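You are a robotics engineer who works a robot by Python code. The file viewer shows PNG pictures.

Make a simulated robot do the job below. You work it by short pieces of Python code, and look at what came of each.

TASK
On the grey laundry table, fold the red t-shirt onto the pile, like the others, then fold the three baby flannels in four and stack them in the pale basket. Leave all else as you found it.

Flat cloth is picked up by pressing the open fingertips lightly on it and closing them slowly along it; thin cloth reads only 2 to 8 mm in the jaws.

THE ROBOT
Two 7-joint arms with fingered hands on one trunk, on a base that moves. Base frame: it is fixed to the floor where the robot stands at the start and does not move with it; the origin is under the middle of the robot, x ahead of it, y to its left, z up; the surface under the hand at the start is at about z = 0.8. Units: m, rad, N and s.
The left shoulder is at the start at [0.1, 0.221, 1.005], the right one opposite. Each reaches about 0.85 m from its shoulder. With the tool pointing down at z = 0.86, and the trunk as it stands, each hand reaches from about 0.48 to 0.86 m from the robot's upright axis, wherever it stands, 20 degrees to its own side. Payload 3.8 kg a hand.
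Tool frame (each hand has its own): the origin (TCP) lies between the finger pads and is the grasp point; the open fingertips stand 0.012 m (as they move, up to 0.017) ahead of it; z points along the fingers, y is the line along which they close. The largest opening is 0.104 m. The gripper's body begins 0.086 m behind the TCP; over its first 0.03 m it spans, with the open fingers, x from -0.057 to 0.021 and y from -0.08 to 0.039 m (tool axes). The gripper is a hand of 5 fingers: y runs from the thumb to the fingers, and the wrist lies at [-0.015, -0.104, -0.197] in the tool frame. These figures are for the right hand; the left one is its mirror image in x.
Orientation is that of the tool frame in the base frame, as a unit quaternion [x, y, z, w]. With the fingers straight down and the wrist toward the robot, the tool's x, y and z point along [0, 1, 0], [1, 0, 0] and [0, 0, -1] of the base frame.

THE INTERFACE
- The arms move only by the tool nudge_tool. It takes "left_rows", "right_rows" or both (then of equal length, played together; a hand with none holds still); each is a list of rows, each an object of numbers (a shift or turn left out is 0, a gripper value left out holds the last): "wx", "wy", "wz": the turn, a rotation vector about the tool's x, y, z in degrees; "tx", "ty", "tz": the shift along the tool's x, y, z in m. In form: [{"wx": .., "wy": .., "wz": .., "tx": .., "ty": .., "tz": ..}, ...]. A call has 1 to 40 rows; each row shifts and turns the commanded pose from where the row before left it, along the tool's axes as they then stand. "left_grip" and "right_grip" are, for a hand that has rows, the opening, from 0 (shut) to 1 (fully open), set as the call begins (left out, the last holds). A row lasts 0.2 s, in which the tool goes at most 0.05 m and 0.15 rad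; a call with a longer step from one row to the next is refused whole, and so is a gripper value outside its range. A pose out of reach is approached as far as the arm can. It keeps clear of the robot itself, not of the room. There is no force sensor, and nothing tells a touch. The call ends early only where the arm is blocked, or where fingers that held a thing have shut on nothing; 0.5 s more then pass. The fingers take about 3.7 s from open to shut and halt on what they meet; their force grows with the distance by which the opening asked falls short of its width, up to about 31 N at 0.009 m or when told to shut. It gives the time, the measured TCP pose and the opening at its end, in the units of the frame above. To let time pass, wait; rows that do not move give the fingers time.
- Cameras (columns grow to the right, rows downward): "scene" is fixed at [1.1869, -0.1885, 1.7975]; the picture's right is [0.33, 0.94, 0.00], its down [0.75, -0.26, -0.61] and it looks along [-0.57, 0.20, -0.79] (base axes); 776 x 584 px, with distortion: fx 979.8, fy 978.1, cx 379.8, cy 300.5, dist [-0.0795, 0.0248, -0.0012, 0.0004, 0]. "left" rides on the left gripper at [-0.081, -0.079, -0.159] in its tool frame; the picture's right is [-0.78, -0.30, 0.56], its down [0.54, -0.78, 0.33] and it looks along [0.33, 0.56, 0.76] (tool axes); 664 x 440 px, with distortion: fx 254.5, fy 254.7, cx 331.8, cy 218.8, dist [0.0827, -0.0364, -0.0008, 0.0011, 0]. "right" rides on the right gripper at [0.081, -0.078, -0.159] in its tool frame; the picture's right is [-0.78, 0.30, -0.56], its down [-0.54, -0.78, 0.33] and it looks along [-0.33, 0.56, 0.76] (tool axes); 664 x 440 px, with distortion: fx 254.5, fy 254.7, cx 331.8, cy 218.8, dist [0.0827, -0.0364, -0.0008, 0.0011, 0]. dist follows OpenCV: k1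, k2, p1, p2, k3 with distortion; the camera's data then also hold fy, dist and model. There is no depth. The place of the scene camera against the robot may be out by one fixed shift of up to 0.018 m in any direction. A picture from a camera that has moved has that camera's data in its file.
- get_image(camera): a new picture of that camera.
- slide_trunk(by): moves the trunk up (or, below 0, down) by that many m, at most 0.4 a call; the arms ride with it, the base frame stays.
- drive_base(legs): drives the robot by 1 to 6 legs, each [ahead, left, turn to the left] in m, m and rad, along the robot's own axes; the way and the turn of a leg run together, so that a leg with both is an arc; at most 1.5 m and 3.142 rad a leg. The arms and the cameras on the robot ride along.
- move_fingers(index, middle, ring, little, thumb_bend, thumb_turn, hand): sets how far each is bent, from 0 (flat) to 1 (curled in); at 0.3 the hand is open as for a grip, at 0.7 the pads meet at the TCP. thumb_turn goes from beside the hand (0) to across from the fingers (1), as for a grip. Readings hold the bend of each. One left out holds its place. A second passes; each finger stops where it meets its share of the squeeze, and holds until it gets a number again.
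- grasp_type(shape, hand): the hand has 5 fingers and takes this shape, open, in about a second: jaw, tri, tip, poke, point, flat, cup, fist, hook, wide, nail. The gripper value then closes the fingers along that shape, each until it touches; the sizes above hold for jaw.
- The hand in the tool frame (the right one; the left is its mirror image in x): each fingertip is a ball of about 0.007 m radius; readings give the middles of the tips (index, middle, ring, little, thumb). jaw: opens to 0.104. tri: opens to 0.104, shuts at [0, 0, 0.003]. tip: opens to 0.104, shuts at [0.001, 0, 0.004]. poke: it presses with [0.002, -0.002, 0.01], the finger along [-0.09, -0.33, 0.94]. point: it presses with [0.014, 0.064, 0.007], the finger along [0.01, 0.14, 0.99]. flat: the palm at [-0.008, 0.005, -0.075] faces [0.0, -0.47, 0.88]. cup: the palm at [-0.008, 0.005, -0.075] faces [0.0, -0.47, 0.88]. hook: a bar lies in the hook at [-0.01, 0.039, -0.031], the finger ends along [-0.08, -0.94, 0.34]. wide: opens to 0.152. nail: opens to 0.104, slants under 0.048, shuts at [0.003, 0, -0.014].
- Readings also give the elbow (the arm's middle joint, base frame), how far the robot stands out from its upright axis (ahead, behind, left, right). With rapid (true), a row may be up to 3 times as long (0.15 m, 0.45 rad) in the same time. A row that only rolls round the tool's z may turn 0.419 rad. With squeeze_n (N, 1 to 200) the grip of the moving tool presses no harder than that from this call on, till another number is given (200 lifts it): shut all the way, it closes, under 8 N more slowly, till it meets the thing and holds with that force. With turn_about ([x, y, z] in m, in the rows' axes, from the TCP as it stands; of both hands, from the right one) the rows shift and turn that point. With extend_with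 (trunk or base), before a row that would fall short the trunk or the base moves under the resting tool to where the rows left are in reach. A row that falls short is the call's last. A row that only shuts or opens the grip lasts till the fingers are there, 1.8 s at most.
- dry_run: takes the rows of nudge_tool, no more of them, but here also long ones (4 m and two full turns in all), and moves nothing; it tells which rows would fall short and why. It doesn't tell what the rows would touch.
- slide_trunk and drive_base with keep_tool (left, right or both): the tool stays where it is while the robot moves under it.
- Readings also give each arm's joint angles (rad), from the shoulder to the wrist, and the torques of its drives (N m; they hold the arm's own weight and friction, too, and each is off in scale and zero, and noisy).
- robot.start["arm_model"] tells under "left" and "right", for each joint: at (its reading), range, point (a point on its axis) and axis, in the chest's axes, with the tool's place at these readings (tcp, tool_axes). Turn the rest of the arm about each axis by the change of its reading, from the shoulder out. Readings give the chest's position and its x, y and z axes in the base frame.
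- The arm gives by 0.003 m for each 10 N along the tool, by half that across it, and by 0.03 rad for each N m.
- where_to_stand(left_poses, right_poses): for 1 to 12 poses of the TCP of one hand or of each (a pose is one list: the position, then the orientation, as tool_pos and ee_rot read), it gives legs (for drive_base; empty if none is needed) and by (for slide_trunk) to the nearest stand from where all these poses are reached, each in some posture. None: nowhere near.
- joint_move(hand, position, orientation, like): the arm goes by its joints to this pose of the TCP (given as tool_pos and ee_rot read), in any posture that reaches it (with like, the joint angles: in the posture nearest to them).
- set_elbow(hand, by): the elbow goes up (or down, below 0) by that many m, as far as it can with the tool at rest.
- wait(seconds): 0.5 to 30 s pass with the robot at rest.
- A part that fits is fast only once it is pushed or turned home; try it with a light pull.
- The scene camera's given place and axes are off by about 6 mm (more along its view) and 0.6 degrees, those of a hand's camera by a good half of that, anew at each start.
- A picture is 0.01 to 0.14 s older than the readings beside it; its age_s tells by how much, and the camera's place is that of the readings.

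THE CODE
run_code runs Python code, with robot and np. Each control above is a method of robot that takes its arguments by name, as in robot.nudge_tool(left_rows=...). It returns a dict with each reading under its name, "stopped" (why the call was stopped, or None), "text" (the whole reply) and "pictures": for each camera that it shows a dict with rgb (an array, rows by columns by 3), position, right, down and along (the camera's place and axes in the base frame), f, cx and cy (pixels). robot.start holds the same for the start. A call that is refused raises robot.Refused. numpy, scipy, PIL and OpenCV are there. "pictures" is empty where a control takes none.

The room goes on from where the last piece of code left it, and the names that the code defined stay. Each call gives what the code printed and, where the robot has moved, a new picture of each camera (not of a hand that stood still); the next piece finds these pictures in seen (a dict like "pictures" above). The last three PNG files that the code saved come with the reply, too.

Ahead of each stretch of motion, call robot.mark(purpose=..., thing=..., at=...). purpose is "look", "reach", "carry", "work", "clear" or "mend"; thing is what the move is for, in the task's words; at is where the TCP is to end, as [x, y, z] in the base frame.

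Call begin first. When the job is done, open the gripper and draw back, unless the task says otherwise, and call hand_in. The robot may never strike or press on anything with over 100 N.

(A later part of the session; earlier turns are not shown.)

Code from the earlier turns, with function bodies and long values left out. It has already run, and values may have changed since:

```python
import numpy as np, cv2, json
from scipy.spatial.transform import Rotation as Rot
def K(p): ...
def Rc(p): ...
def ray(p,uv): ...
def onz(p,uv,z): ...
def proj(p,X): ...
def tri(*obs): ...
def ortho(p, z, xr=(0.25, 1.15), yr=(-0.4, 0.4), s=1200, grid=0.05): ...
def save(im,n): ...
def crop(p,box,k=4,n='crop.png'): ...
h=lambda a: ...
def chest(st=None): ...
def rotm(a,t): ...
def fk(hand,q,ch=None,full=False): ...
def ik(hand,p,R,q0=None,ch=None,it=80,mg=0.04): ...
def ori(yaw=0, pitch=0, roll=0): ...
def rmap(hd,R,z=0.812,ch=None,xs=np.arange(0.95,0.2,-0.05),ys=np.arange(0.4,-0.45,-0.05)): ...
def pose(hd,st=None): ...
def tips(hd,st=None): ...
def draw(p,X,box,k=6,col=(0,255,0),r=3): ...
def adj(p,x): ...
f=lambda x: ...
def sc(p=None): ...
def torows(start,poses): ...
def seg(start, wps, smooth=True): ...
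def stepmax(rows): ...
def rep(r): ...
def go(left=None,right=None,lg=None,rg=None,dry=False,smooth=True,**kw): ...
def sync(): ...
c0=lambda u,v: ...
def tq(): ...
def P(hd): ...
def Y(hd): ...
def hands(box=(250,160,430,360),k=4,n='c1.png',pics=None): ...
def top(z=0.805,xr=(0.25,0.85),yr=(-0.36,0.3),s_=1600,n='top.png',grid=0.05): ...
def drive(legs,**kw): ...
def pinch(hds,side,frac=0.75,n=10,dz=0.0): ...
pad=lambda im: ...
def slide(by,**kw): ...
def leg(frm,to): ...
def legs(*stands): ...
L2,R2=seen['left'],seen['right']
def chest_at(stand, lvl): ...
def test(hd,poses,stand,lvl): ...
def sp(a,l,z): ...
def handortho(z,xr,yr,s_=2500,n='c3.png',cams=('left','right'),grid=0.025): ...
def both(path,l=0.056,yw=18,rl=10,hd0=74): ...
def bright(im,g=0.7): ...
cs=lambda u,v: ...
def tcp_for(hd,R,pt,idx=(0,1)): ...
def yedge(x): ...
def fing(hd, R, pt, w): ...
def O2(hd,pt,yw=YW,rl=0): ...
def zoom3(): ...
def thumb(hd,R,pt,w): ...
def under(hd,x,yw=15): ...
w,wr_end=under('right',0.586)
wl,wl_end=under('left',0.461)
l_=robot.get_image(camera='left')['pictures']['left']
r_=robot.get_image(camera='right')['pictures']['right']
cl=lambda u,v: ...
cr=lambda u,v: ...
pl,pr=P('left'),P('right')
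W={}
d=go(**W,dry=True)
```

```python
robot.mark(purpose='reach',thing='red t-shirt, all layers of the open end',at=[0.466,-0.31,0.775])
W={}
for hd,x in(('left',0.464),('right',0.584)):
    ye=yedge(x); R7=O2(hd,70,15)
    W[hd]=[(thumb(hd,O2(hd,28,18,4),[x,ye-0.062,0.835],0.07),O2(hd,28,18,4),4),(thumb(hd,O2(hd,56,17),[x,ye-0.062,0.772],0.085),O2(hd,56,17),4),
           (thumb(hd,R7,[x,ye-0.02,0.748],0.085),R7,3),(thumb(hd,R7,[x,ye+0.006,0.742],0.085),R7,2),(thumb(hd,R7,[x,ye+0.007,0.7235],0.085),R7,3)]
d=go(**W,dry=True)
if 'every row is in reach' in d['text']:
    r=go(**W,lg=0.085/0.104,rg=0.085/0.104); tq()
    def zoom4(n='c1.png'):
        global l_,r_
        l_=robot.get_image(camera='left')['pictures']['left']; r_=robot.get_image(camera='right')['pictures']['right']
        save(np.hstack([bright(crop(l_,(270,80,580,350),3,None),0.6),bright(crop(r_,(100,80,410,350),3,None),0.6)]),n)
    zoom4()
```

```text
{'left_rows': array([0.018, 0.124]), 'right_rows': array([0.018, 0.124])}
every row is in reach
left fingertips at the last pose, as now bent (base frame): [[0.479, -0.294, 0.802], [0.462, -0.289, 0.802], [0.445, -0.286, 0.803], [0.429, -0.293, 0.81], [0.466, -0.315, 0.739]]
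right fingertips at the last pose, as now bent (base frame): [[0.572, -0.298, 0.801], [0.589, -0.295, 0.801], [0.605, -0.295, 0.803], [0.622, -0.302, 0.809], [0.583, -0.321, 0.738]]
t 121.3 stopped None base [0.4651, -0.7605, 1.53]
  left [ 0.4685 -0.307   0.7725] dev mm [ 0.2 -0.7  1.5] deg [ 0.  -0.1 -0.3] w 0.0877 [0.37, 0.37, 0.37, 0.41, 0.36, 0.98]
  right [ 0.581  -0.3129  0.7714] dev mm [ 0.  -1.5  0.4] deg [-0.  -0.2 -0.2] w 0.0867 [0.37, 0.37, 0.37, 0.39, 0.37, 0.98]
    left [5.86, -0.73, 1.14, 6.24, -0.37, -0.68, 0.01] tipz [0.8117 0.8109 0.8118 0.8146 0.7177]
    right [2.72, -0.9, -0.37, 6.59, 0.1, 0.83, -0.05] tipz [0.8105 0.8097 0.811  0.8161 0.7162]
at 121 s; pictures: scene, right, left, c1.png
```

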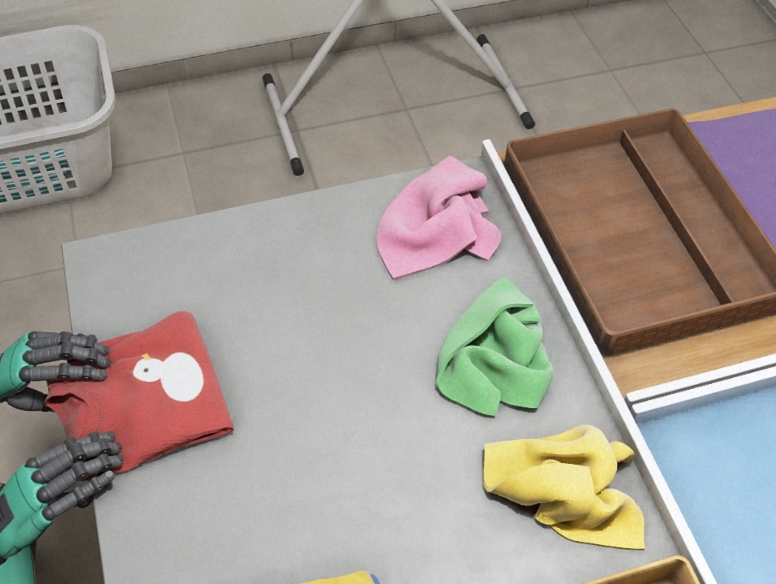

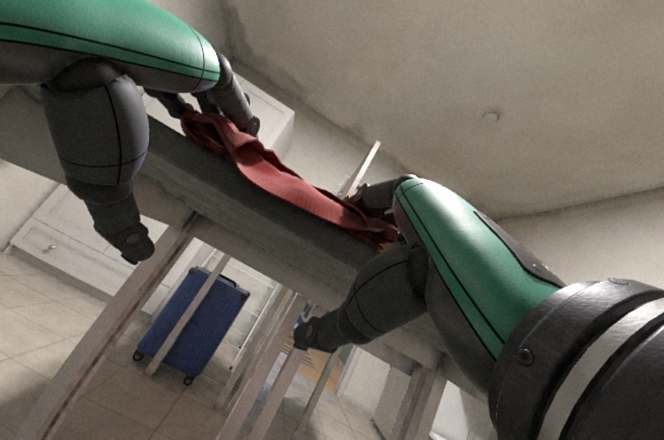

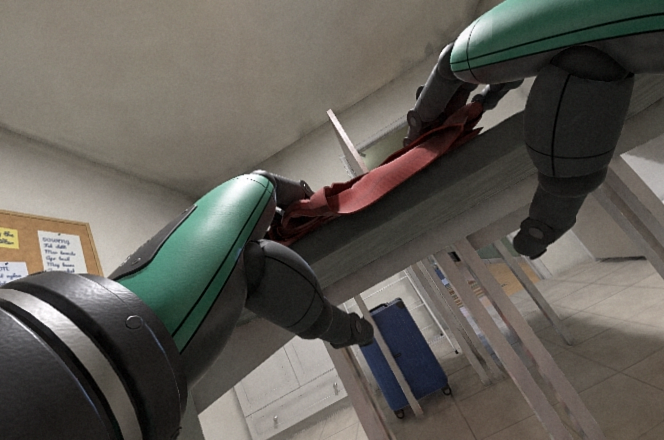

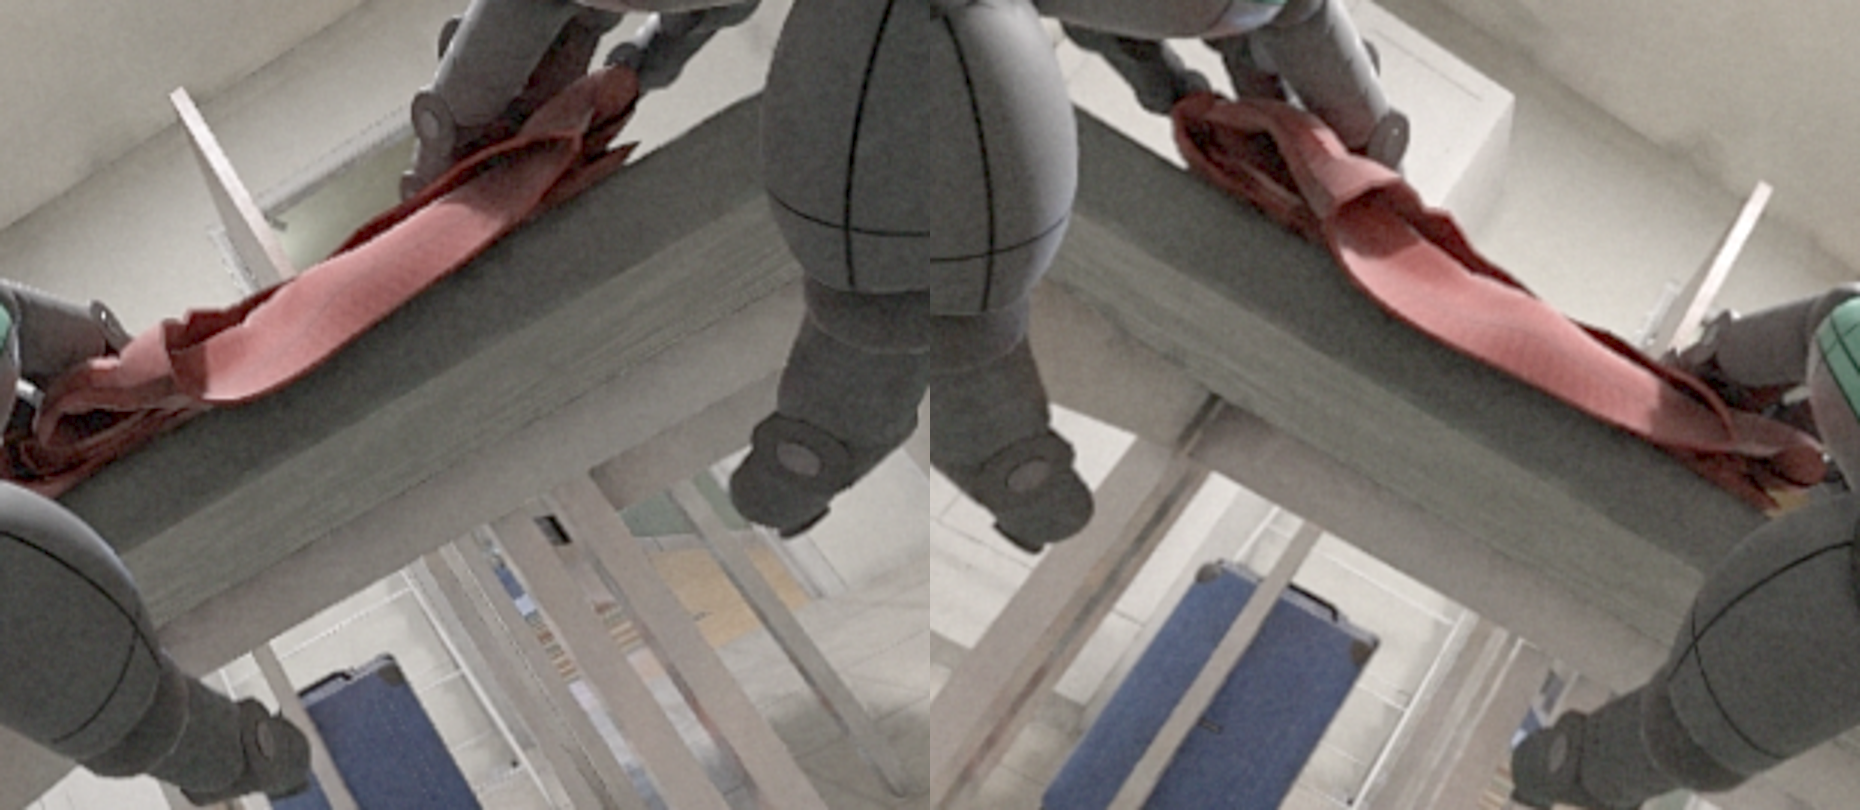

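```python
cl=lambda u,v:(270+u/3-.5,80+v/3-.5); cr=lambda u,v:(100+(u-930)/3-.5,80+v/3-.5)
print('right hem corner',tri((l_,cl(637,143)),(r_,cr(1778,510))),'right collar tip',tri((l_,cl(578,135)),(r_,cr(1735,440))),'left collar tip',tri((l_,cl(168,325)),(r_,cr(1398,180))))
im1=l_['rgb'].copy(); im2=r_['rgb'].copy()
E=np.array([[x,yedge(x),z] for x in np.arange(0.42,0.66,0.02) for z in (0.803,0.773)])
save(np.hstack([bright(draw(l_,E,(270,80,580,350),3),0.6),bright(draw(r_,E,(100,80,410,350),3),0.6)]),'c2.png')
```

```text
right hem corner (array([ 0.6195, -0.2989,  0.8094]), [0.0019, 0.0019]) right collar tip (array([ 0.5886, -0.3344,  0.808 ]), [0.001, 0.001]) left collar tip (array([ 0.4913, -0.3297,  0.8198]), [0.0008, 0.0008])
at 121 s; pictures: c2.png
```

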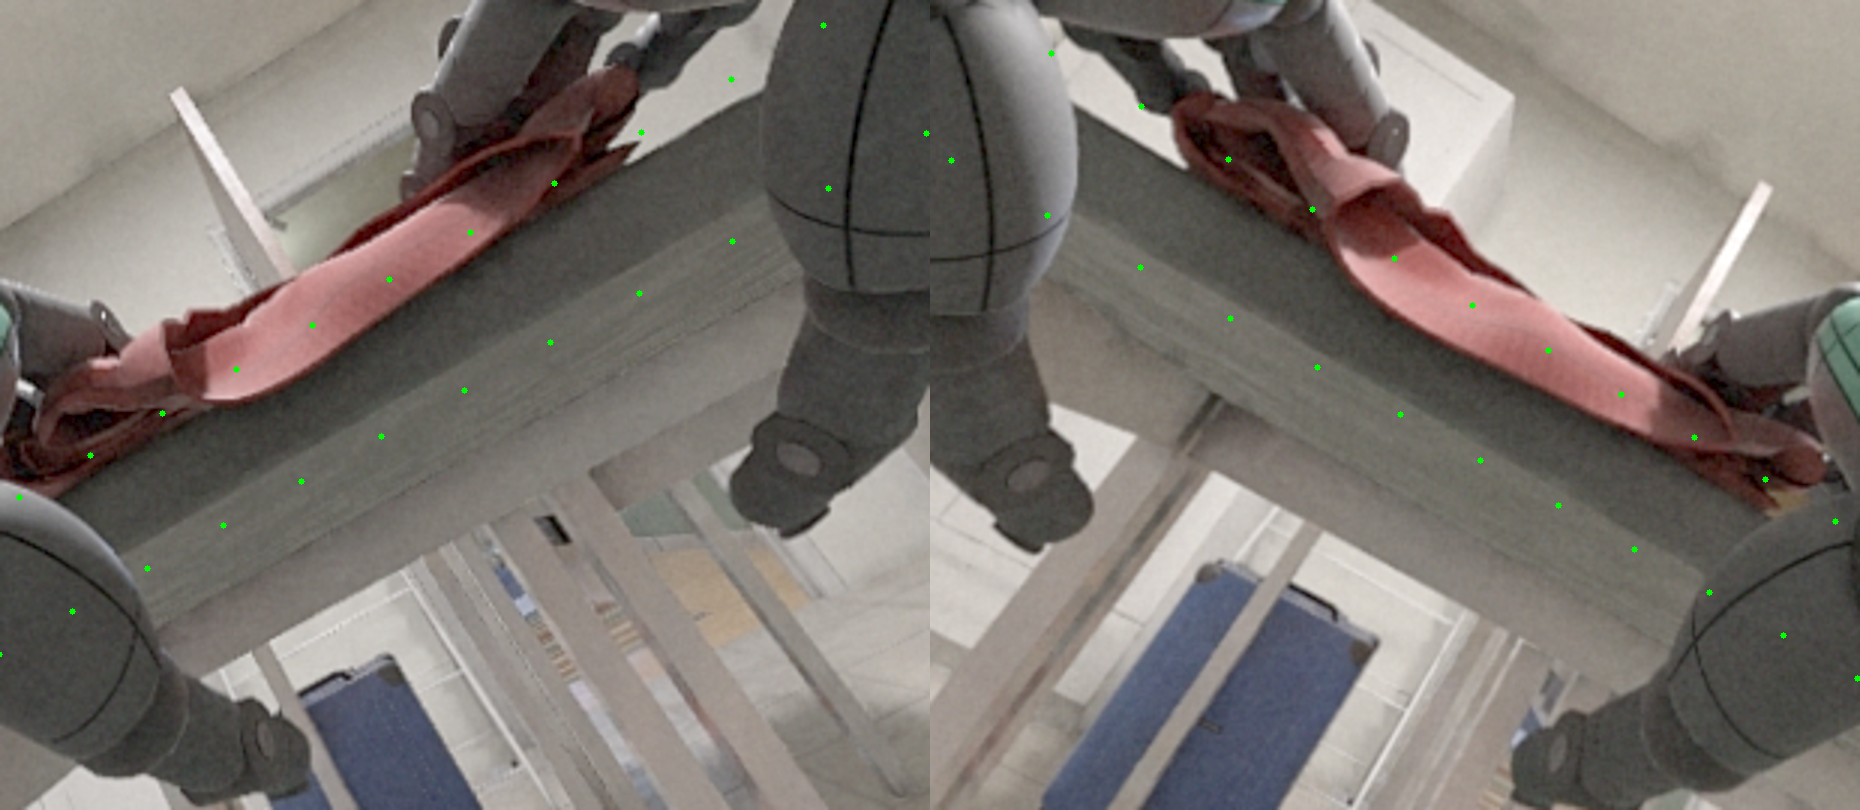

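```python
W={}
for hd,x in(('left',0.464),('right',0.584)):
    ye=yedge(x); R7=O2(hd,70,15); p=P(hd); dz=0 if hd=='left' else -0.001
    W[hd]=[(p+[-0.0008,-0.0175,dz],None,4),(p+[-0.0008,-0.0175,0.012],None,2),(thumb(hd,R7,[x,ye-0.0095,0.764],0.085),R7,3)]
r=go(**W,smooth=False); print(tips('left')[4],tips('right')[4]); zoom4(); s=top(0.806,(0.35,0.75),(-0.42,-0.1),2400)
```

```text
t 123.4 stopped None base [0.4651, -0.7605, 1.53]
  left [ 0.4677 -0.3237  0.8129] dev mm [-0.6 -0.9  1.4] deg [-0.2 -0.  -0.2] w 0.0868 [0.37, 0.37, 0.37, 0.41, 0.36, 0.98]
  right [ 0.5812 -0.3284  0.8115] dev mm [ 0.2 -0.5 -0. ] deg [-0.1 -0.2 -0.2] w 0.0868 [0.37, 0.37, 0.37, 0.39, 0.37, 0.98]
[ 0.46356325 -0.33690097  0.76513985] [ 0.58429804 -0.34168584  0.76335077]
at 124 s; pictures: scene, right, left, c1.png, top.png
```

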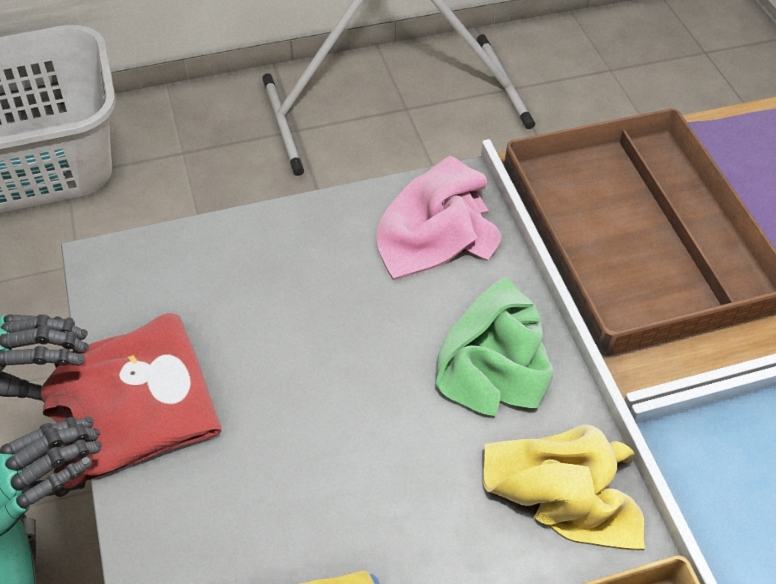

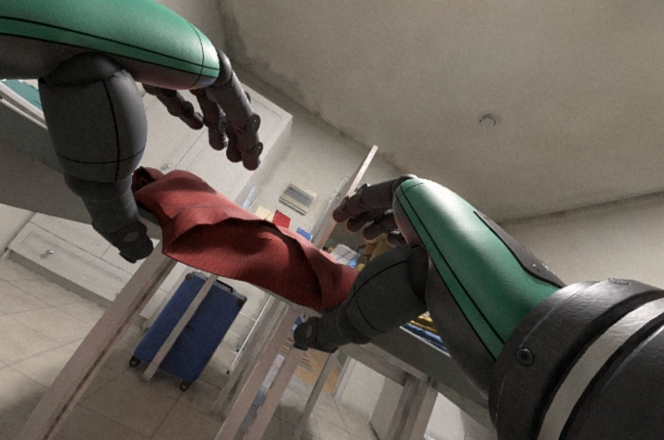

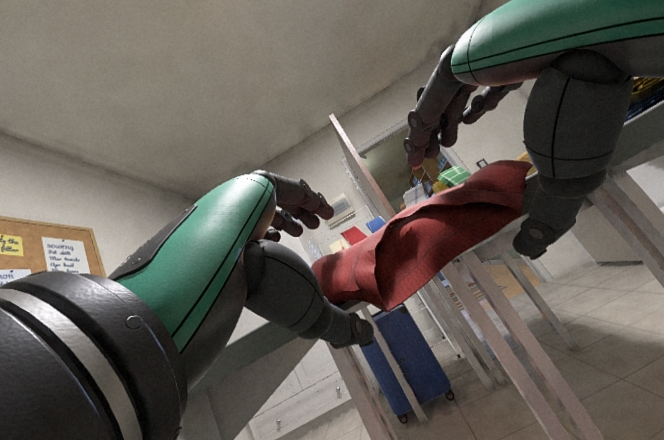

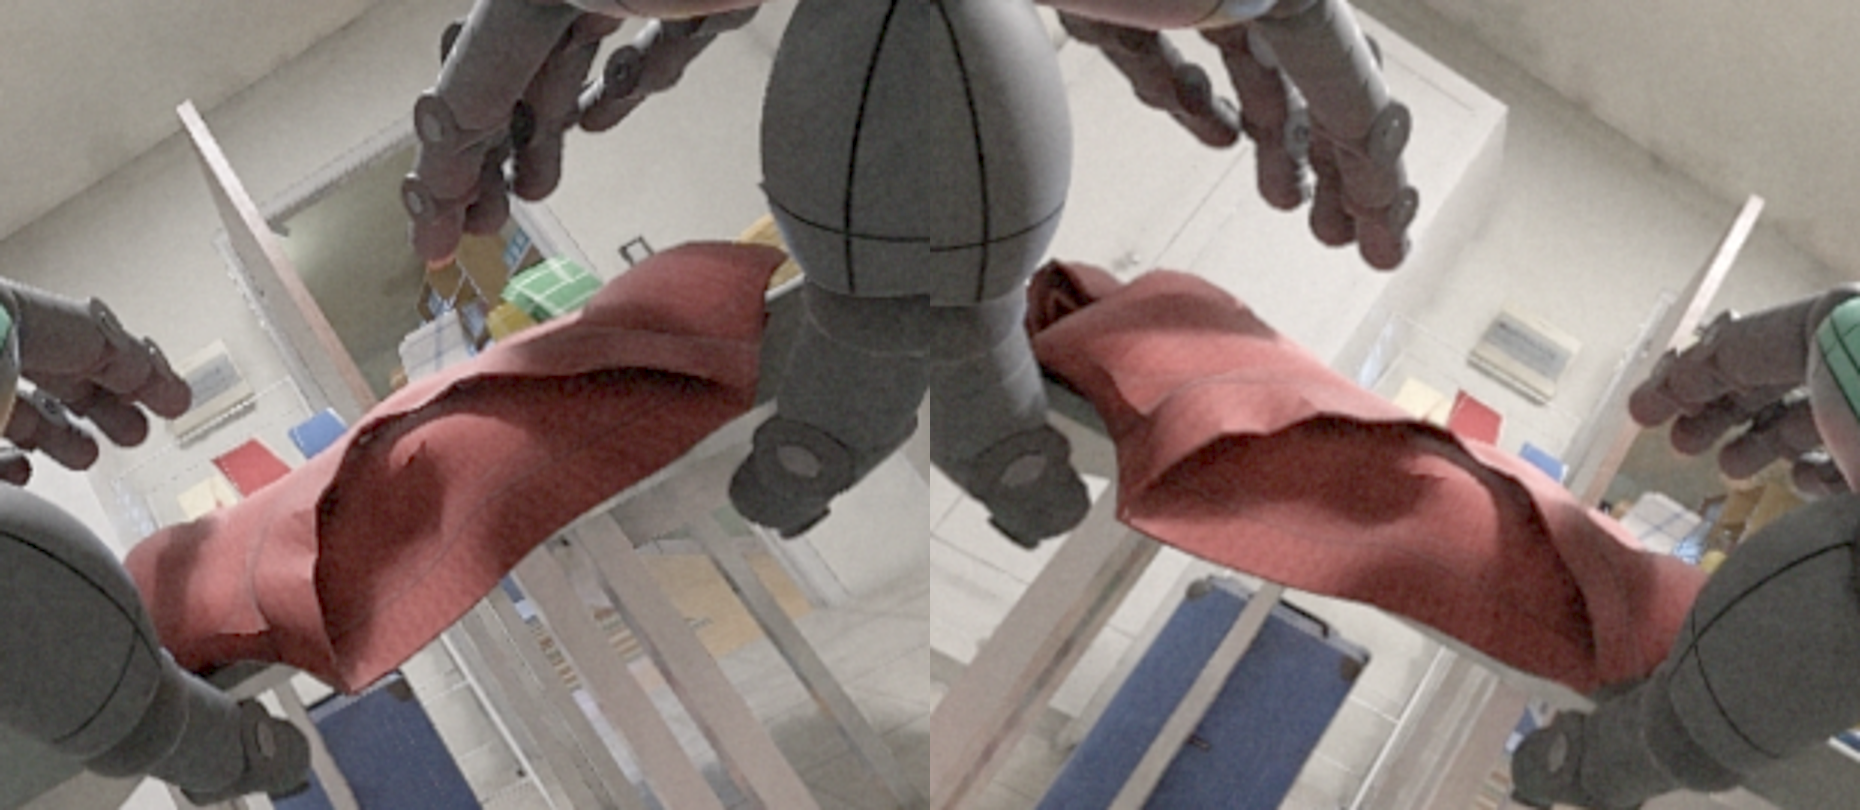

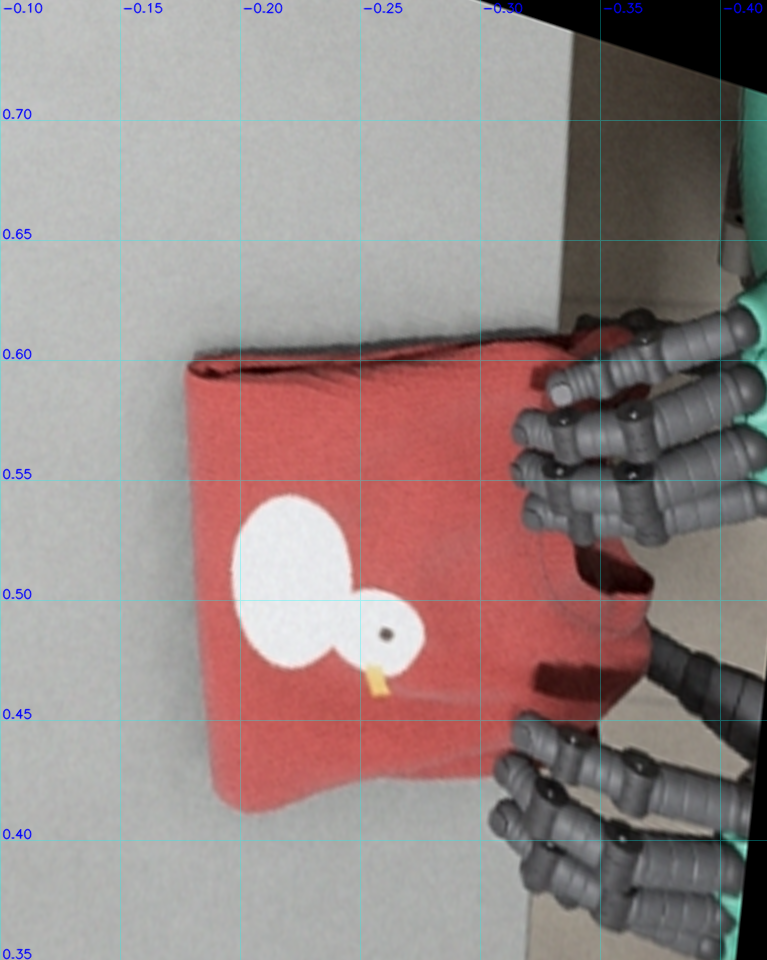

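```python
W={}
for hd,x in(('left',0.464),('right',0.584)):
    ye=yedge(x); R7=O2(hd,70,15)
    W[hd]=[(thumb(hd,R7,[x,ye-0.0085,0.801],0.03),R7,10),(thumb(hd,R7,[x,ye-0.0085,0.801],0.03),R7,1)]
r=go(**W,lg=0.03/0.104,rg=0.03/0.104,smooth=False); print(tips('left')[4],tips('right')[4])
l_=robot.get_image(camera='left')['pictures']['left']; r_=robot.get_image(camera='right')['pictures']['right']
save(np.hstack([bright(crop(l_,(290,225,400,325),7,None),0.5),bright(crop(l_,(460,130,570,230),7,None),0.5)]),'c1.png')
save(np.hstack([bright(crop(r_,(110,130,220,230),7,None),0.5),bright(crop(r_,(270,235,380,335),7,None),0.5)]),'c2.png')
```

```text
t 126.2 stopped None base [0.4652, -0.7605, 1.53]
  left [ 0.4657 -0.3317  0.8244] dev mm [ 0.3 -0.9  1.7] deg [-0.1 -0.1 -0.3] w 0.0203 [0.64, 0.64, 0.67, 0.68, 0.6, 1.0]
  right [ 0.5825 -0.3371  0.8231] dev mm [-0.5 -1.   0.4] deg [-0.1 -0.2 -0.2] w 0.0303 [0.59, 0.58, 0.58, 0.59, 0.58, 1.0]
[ 0.46438898 -0.33556258  0.80480863] [ 0.58315173 -0.34221835  0.80069737]
at 126 s; pictures: scene, right, left, c1.png, c2.png
```

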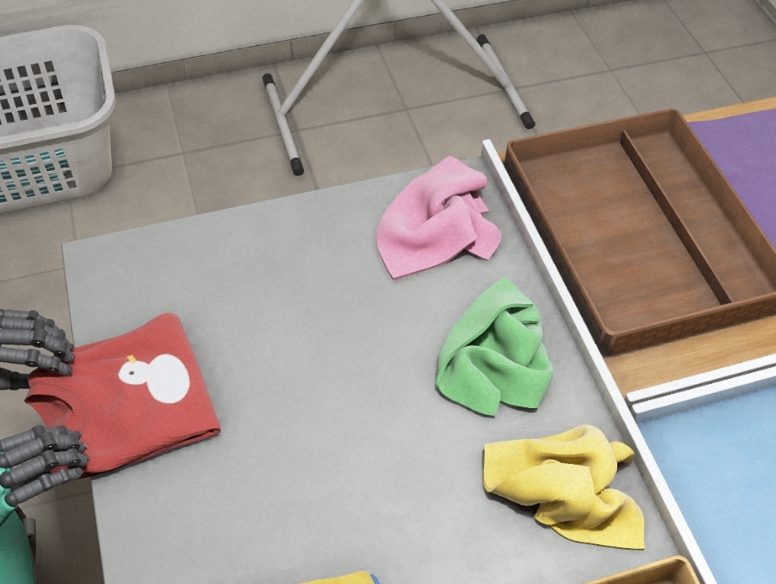

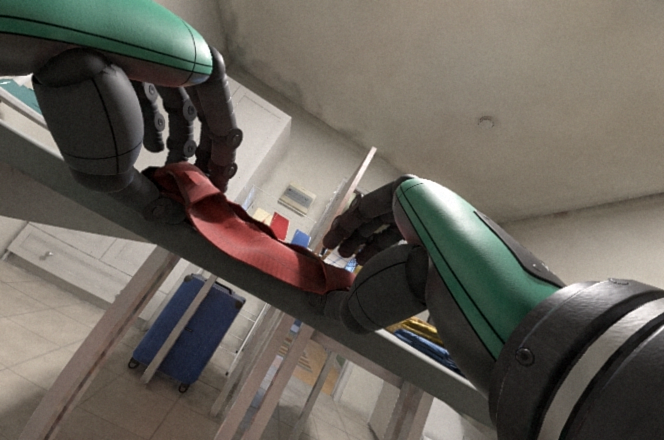

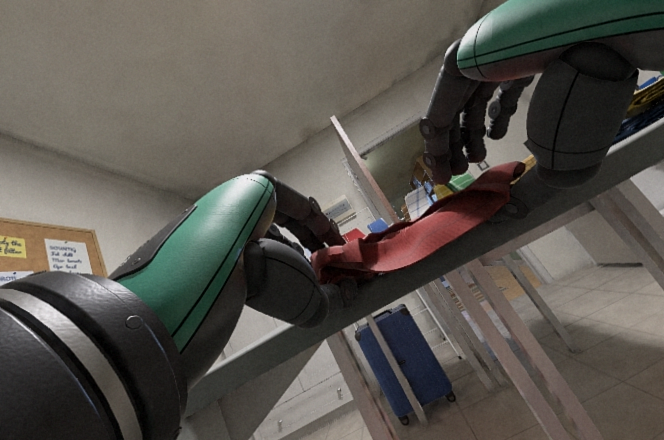

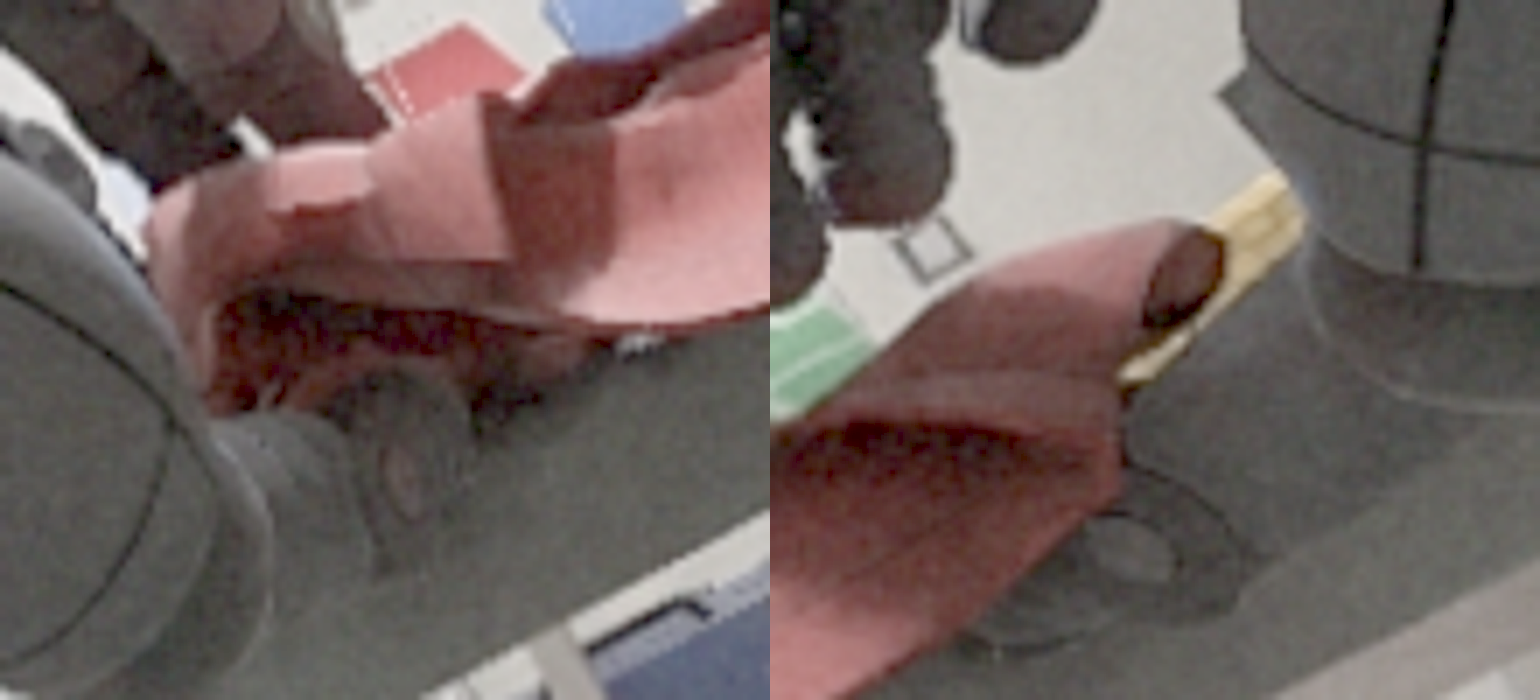

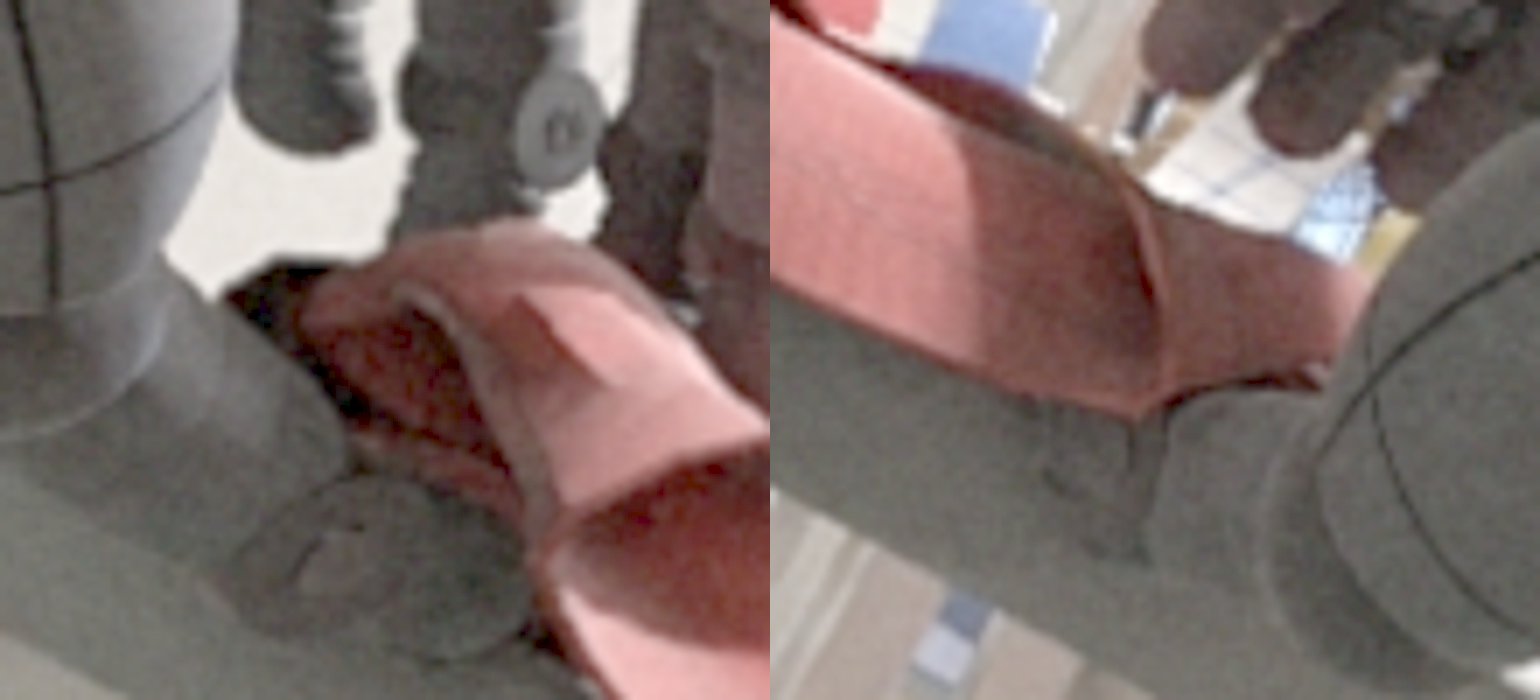

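```python
W={}
for hd,x in(('left',0.464),('right',0.584)):
    ye=yedge(x); R7=O2(hd,70,15)
    W[hd]=[(thumb(hd,R7,[x,ye-0.007,0.806],0.002),R7,5),(thumb(hd,R7,[x,ye-0.007,0.806],0.002),R7,2)]
r=go(**W,lg=0,rg=0,smooth=False)
robot.mark(purpose='carry',thing='red t-shirt, onto the pile',at=[0.83,-0.235,0.86])
pl,pr=P('left'),P('right')
r=go(left=[(pl+[0,0.004,0.025],O2('left',64,15),2),(pl+[0.001,0.018,0.06],O2('left',58,15),3)],right=[(pr+[0,0.004,0.025],O2('right',64,15),2),(pr+[0.001,0.018,0.06],O2('right',58,15),3)])
l_=robot.get_image(camera='left')['pictures']['left']; r_=robot.get_image(camera='right')['pictures']['right']
save(np.hstack([bright(crop(l_,(270,100,580,370),3,None),0.6),bright(crop(r_,(100,100,410,370),3,None),0.6)]),'c1.png')
```

```text
t 128.2 stopped None base [0.4652, -0.7605, 1.53]
  left [ 0.464  -0.3348  0.8169] dev mm [ 0.  -1.   2.4] deg [-0.1 -0.1 -0.3] w 0.0001 [0.66, 0.69, 0.72, 0.72, 0.67, 1.0]
  right [ 0.5844 -0.3407  0.8156] dev mm [ 0.4 -1.4  1.1] deg [-0.1 -0.2 -0.2] w 0.0 [0.67, 0.7, 0.72, 0.72, 0.7, 1.0]
t 129.9 stopped None base [0.4652, -0.7605, 1.53]
  left [ 0.4651 -0.3168  0.8759] dev mm [ 0.1 -1.   1.4] deg [ 0.2 -0.2 -0.1] w 0.0 [0.65, 0.69, 0.72, 0.72, 0.68, 1.0]
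  right [ 0.5856 -0.3222  0.8754] dev mm [ 0.6 -0.9  0.9] deg [ 0.3 -0.   0. ] w 0.0 [0.68, 0.7, 0.72, 0.72, 0.69, 1.0]
at 130 s; pictures: scene, right, left, c1.png
```

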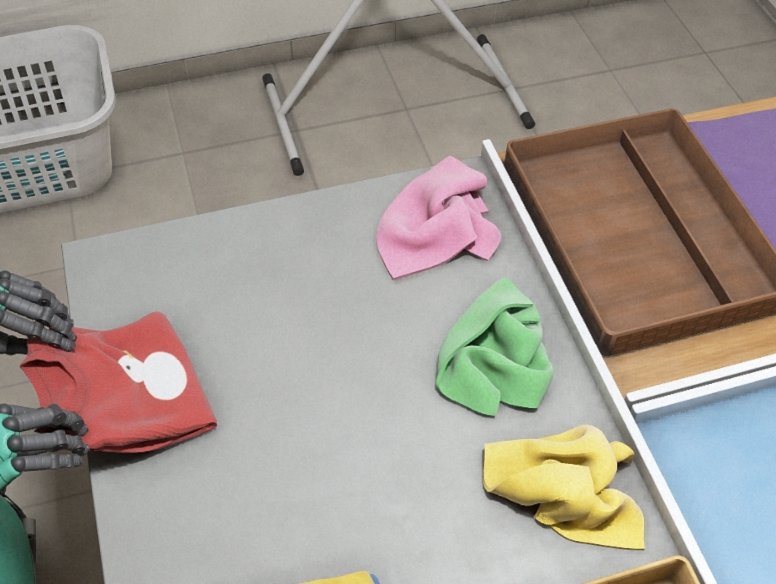

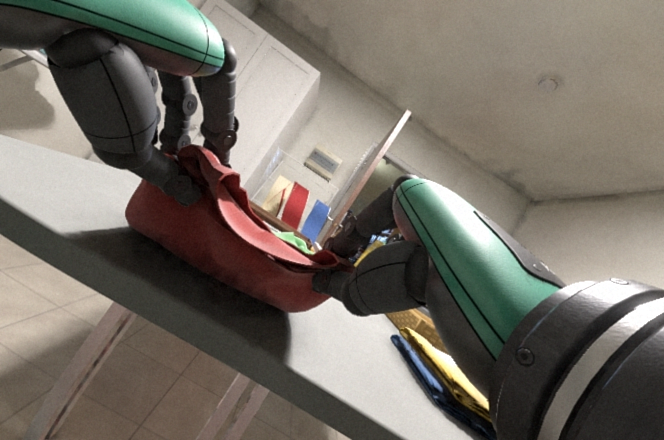

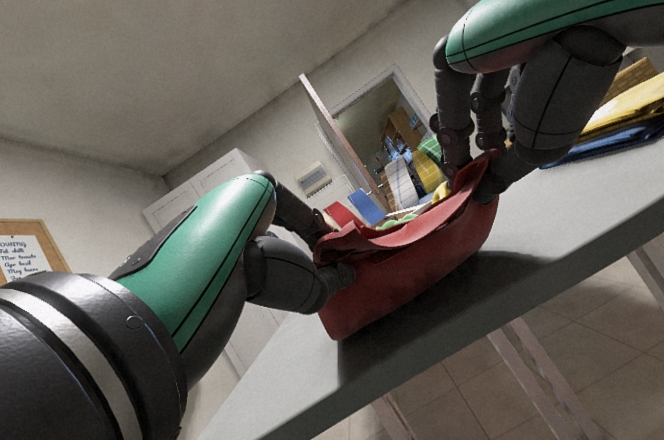

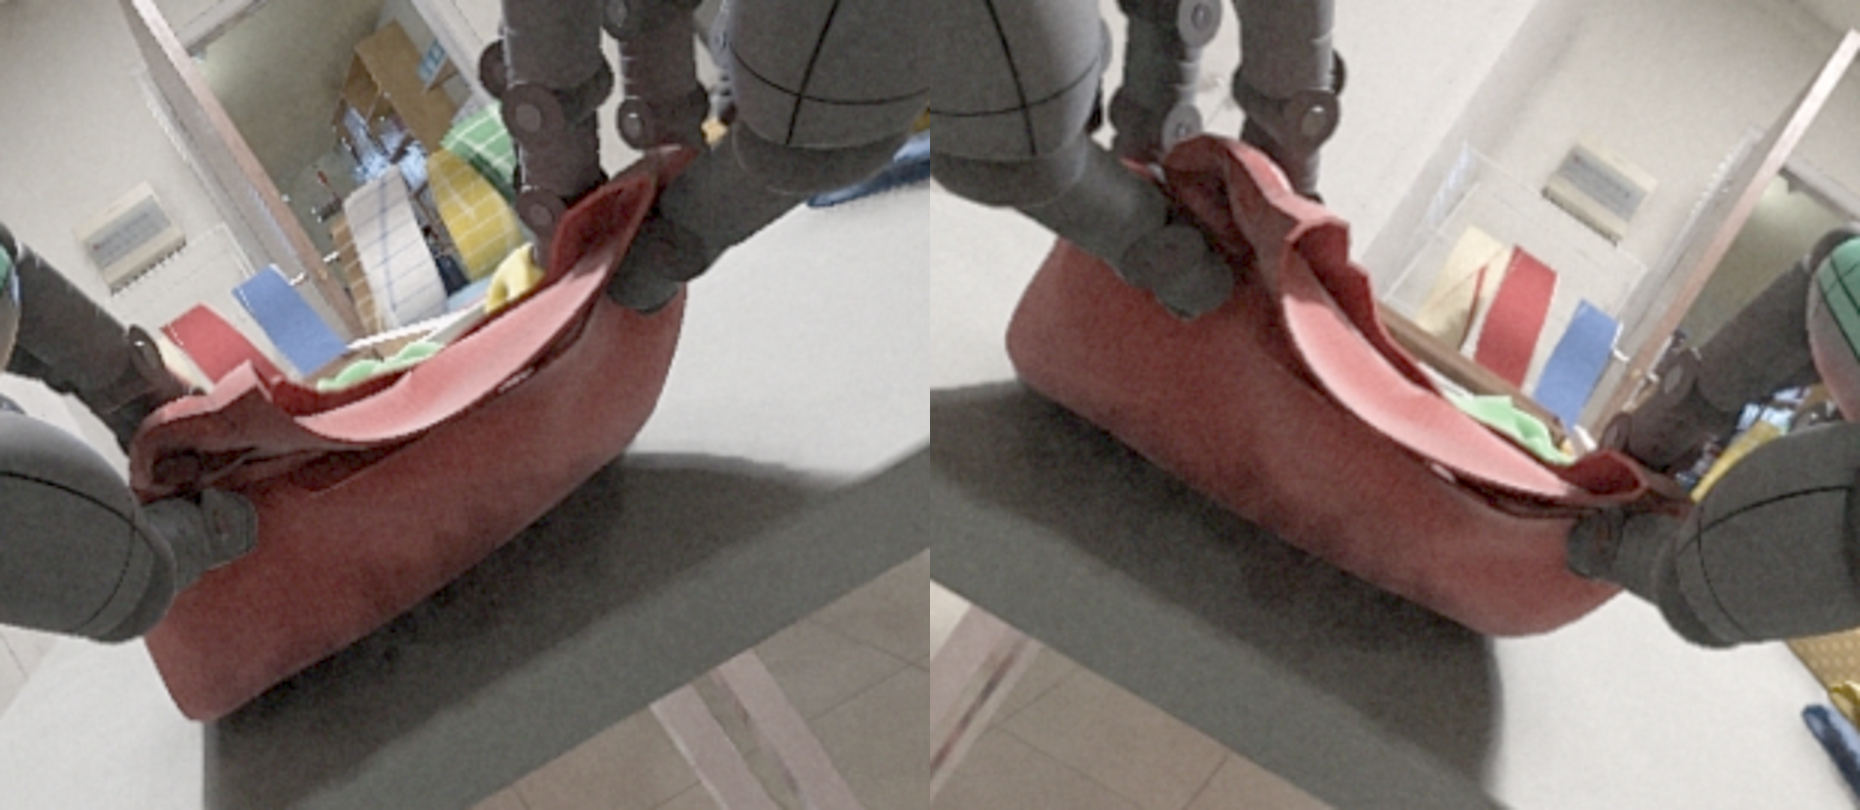

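```python
pl,pr=P('left'),P('right')
Lw=[([0.466,-0.285,0.925],O2('left',54,15),3),([0.467,-0.24,0.975],O2('left',50,15),3),([0.468,-0.205,1.035],O2('left',48,15),4)]
Rw=[([0.586,-0.291,0.925],O2('right',54,15),3),([0.587,-0.246,0.975],O2('right',50,15),3),([0.588,-0.211,1.035],O2('right',48,15),4)]
d=go(left=Lw,right=Rw,dry=True)
if 'every row is in reach' in d['text']:
    r=go(left=Lw,right=Rw); s=sc(); crop(s,(0,150,330,500),3,'c2.png')
    r=drive(legs((0.83,-0.715,1.53)))
    l_=robot.get_image(camera='left')['pictures']['left']; r_=robot.get_image(camera='right')['pictures']['right']
    save(np.hstack([bright(crop(l_,(200,100,664,440),2,None),0.7),bright(crop(r_,(0,100,464,440),2,None),0.7)]),'c1.png')
```

```text
{'left_rows': array([0.024, 0.023]), 'right_rows': array([0.024, 0.023])}
every row is in reach
left fingertips at the last pose, as now bent (base frame): [[0.477, -0.198, 1.039], [0.464, -0.196, 1.038], [0.441, -0.197, 1.037], [0.425, -0.2, 1.046], [0.469, -0.211, 1.027]]
right fingertips at the last pose, as now bent (base frame): [[0.581, -0.207, 1.035], [0.592, -0.203, 1.037], [0.616, -0.206, 1.036], [0.631, -0.21, 1.045], [0.588, -0.217, 1.024]]
t 132.6 stopped None base [0.4652, -0.7605, 1.53]
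  left [ 0.4679 -0.2058  1.0368] dev mm [-0.1 -0.8  1.8] deg [ 0.  0. -0.] w 0.0 [0.66, 0.7, 0.72, 0.72, 0.68, 1.0]
  right [ 0.5888 -0.2118  1.0358] dev mm [ 0.8 -0.8  0.8] deg [ 0.1 -0.2 -0.1] w 0.0 [0.69, 0.7, 0.72, 0.72, 0.69, 1.0]
t 136.5 stopped None base [0.819, -0.7117, 1.539]
  left [ 0.822  -0.157   1.0364] dev mm [0. 0. 0.] deg [0. 0. 0.] w 0.0 [0.66, 0.7, 0.72, 0.72, 0.68, 1.0]
  right [ 0.9422 -0.1626  1.0355] dev mm [0. 0. 0.] deg [0. 0. 0.] w 0.0 [0.69, 0.7, 0.72, 0.72, 0.69, 1.0]
at 137 s; pictures: scene, right, left, c2.png, c1.png
```

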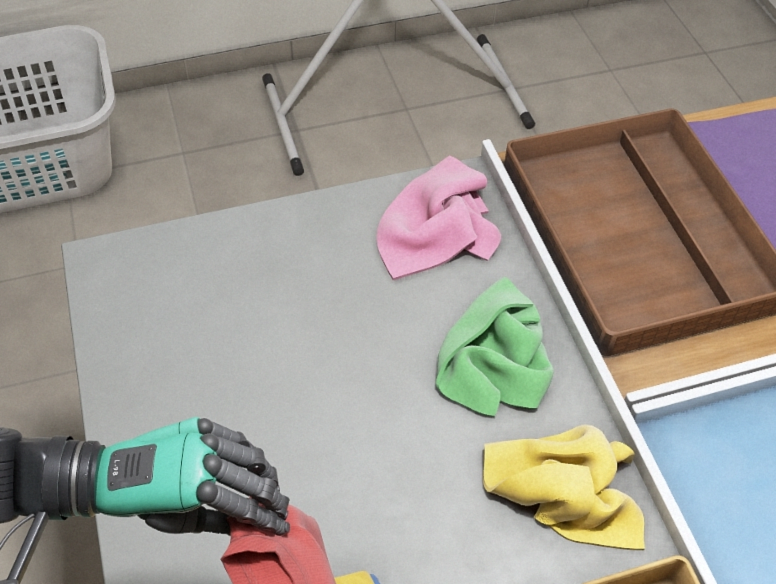

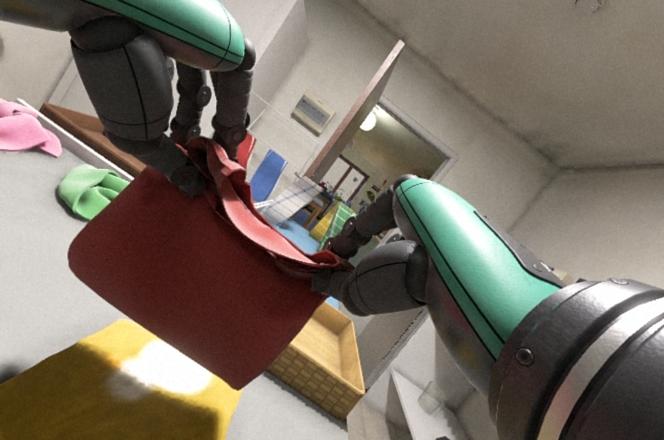

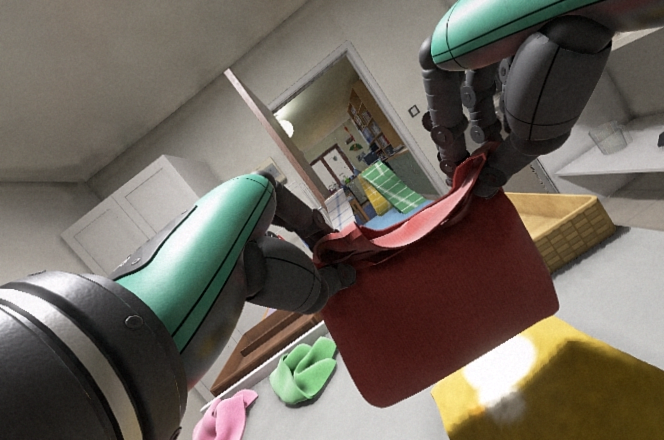

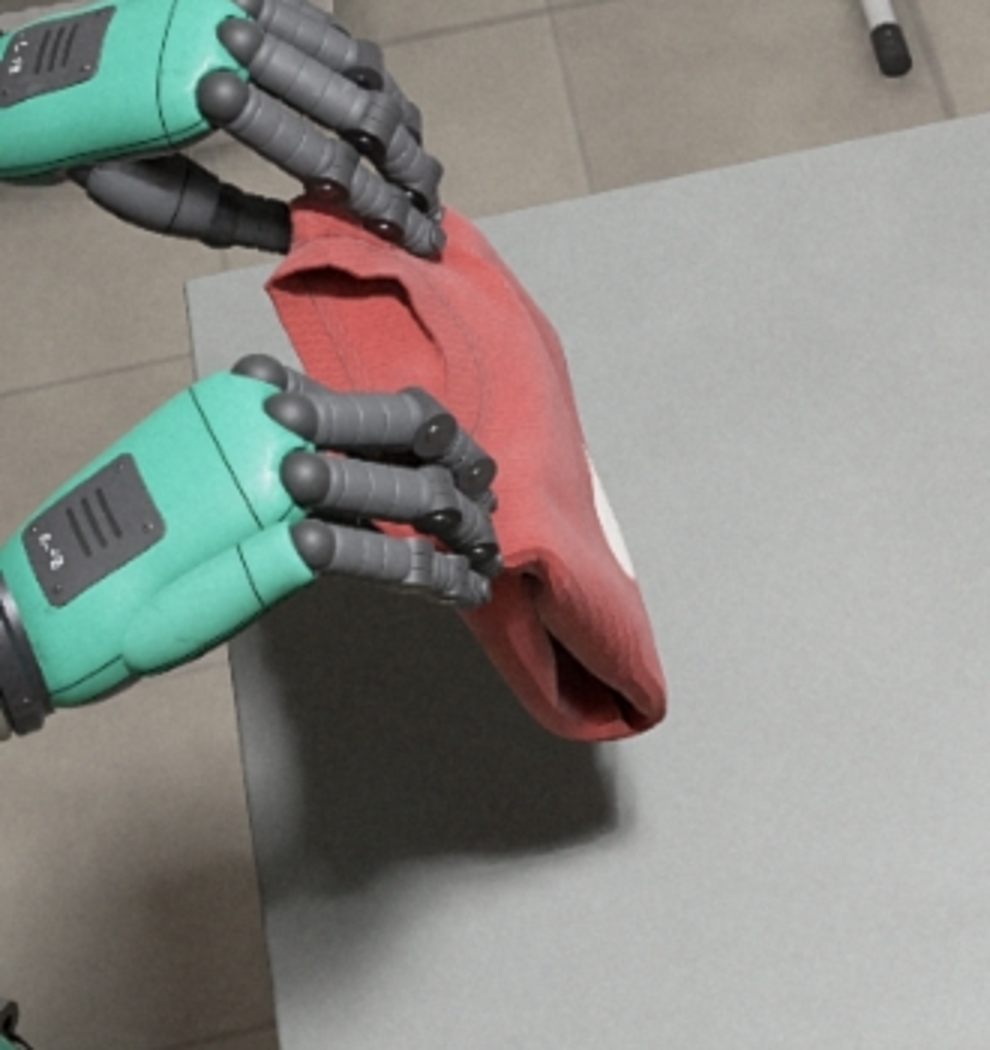

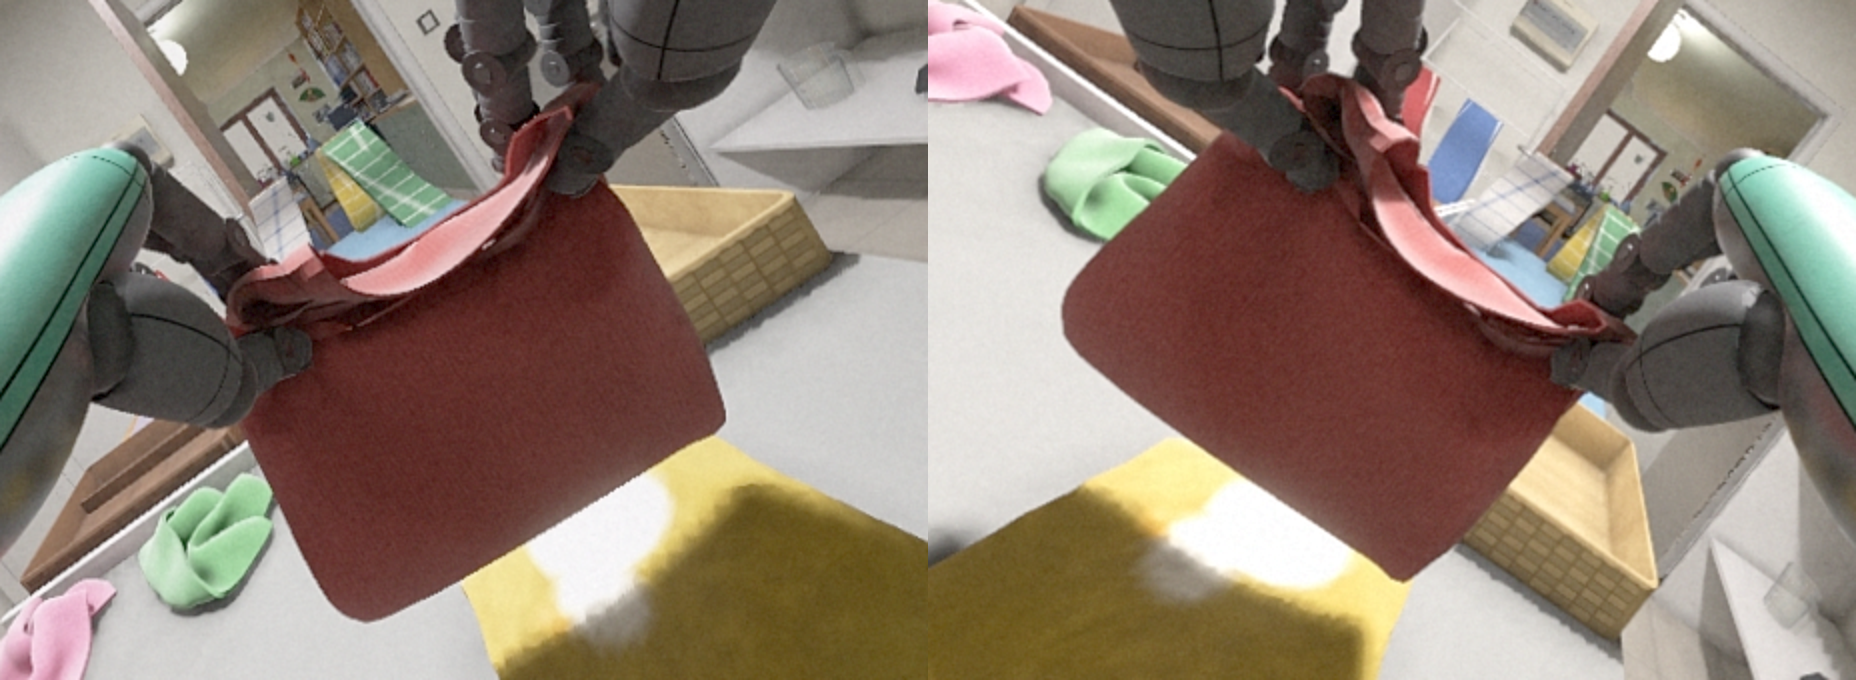

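```python
# scene picture taken before the drive, moved along with the hands
dth=1.539-1.53; Rz=Rot.from_euler('z',dth).as_matrix(); c0_=np.array([(0.4679+0.5888)/2,(-0.2058-0.2118)/2,1.0363]); c1_=(pose('left')[0]+pose('right')[0])/2
s2=dict(s); s2['position']=Rz@(s['position']-c0_)+c1_
for k in('right','down','along'): s2[k]=Rz@s[k]
print('hands mid',c1_)
print('bottom right',tri((s2,(200,396)),(l_,(561,311)),(r_,(238.5,390))))
print('bottom left',tri((l_,(378,409)),(r_,(68,262))))
save(np.hstack([ortho(p,0.836,(0.75,1.03),(-0.3,0.0),2500,0.025) for p in (l_,r_,R2)]),'c3.png')
```

```text
hands mid [ 0.8821  -0.1598   1.03595]
bottom right (array([ 0.9499, -0.1388,  0.8904]), [0.0017, 0.0026, 0.0021])
bottom left (array([ 0.7701, -0.122 ,  0.8969]), [0.0016, 0.0016])
at 137 s; pictures: none, as the robot has not moved
```

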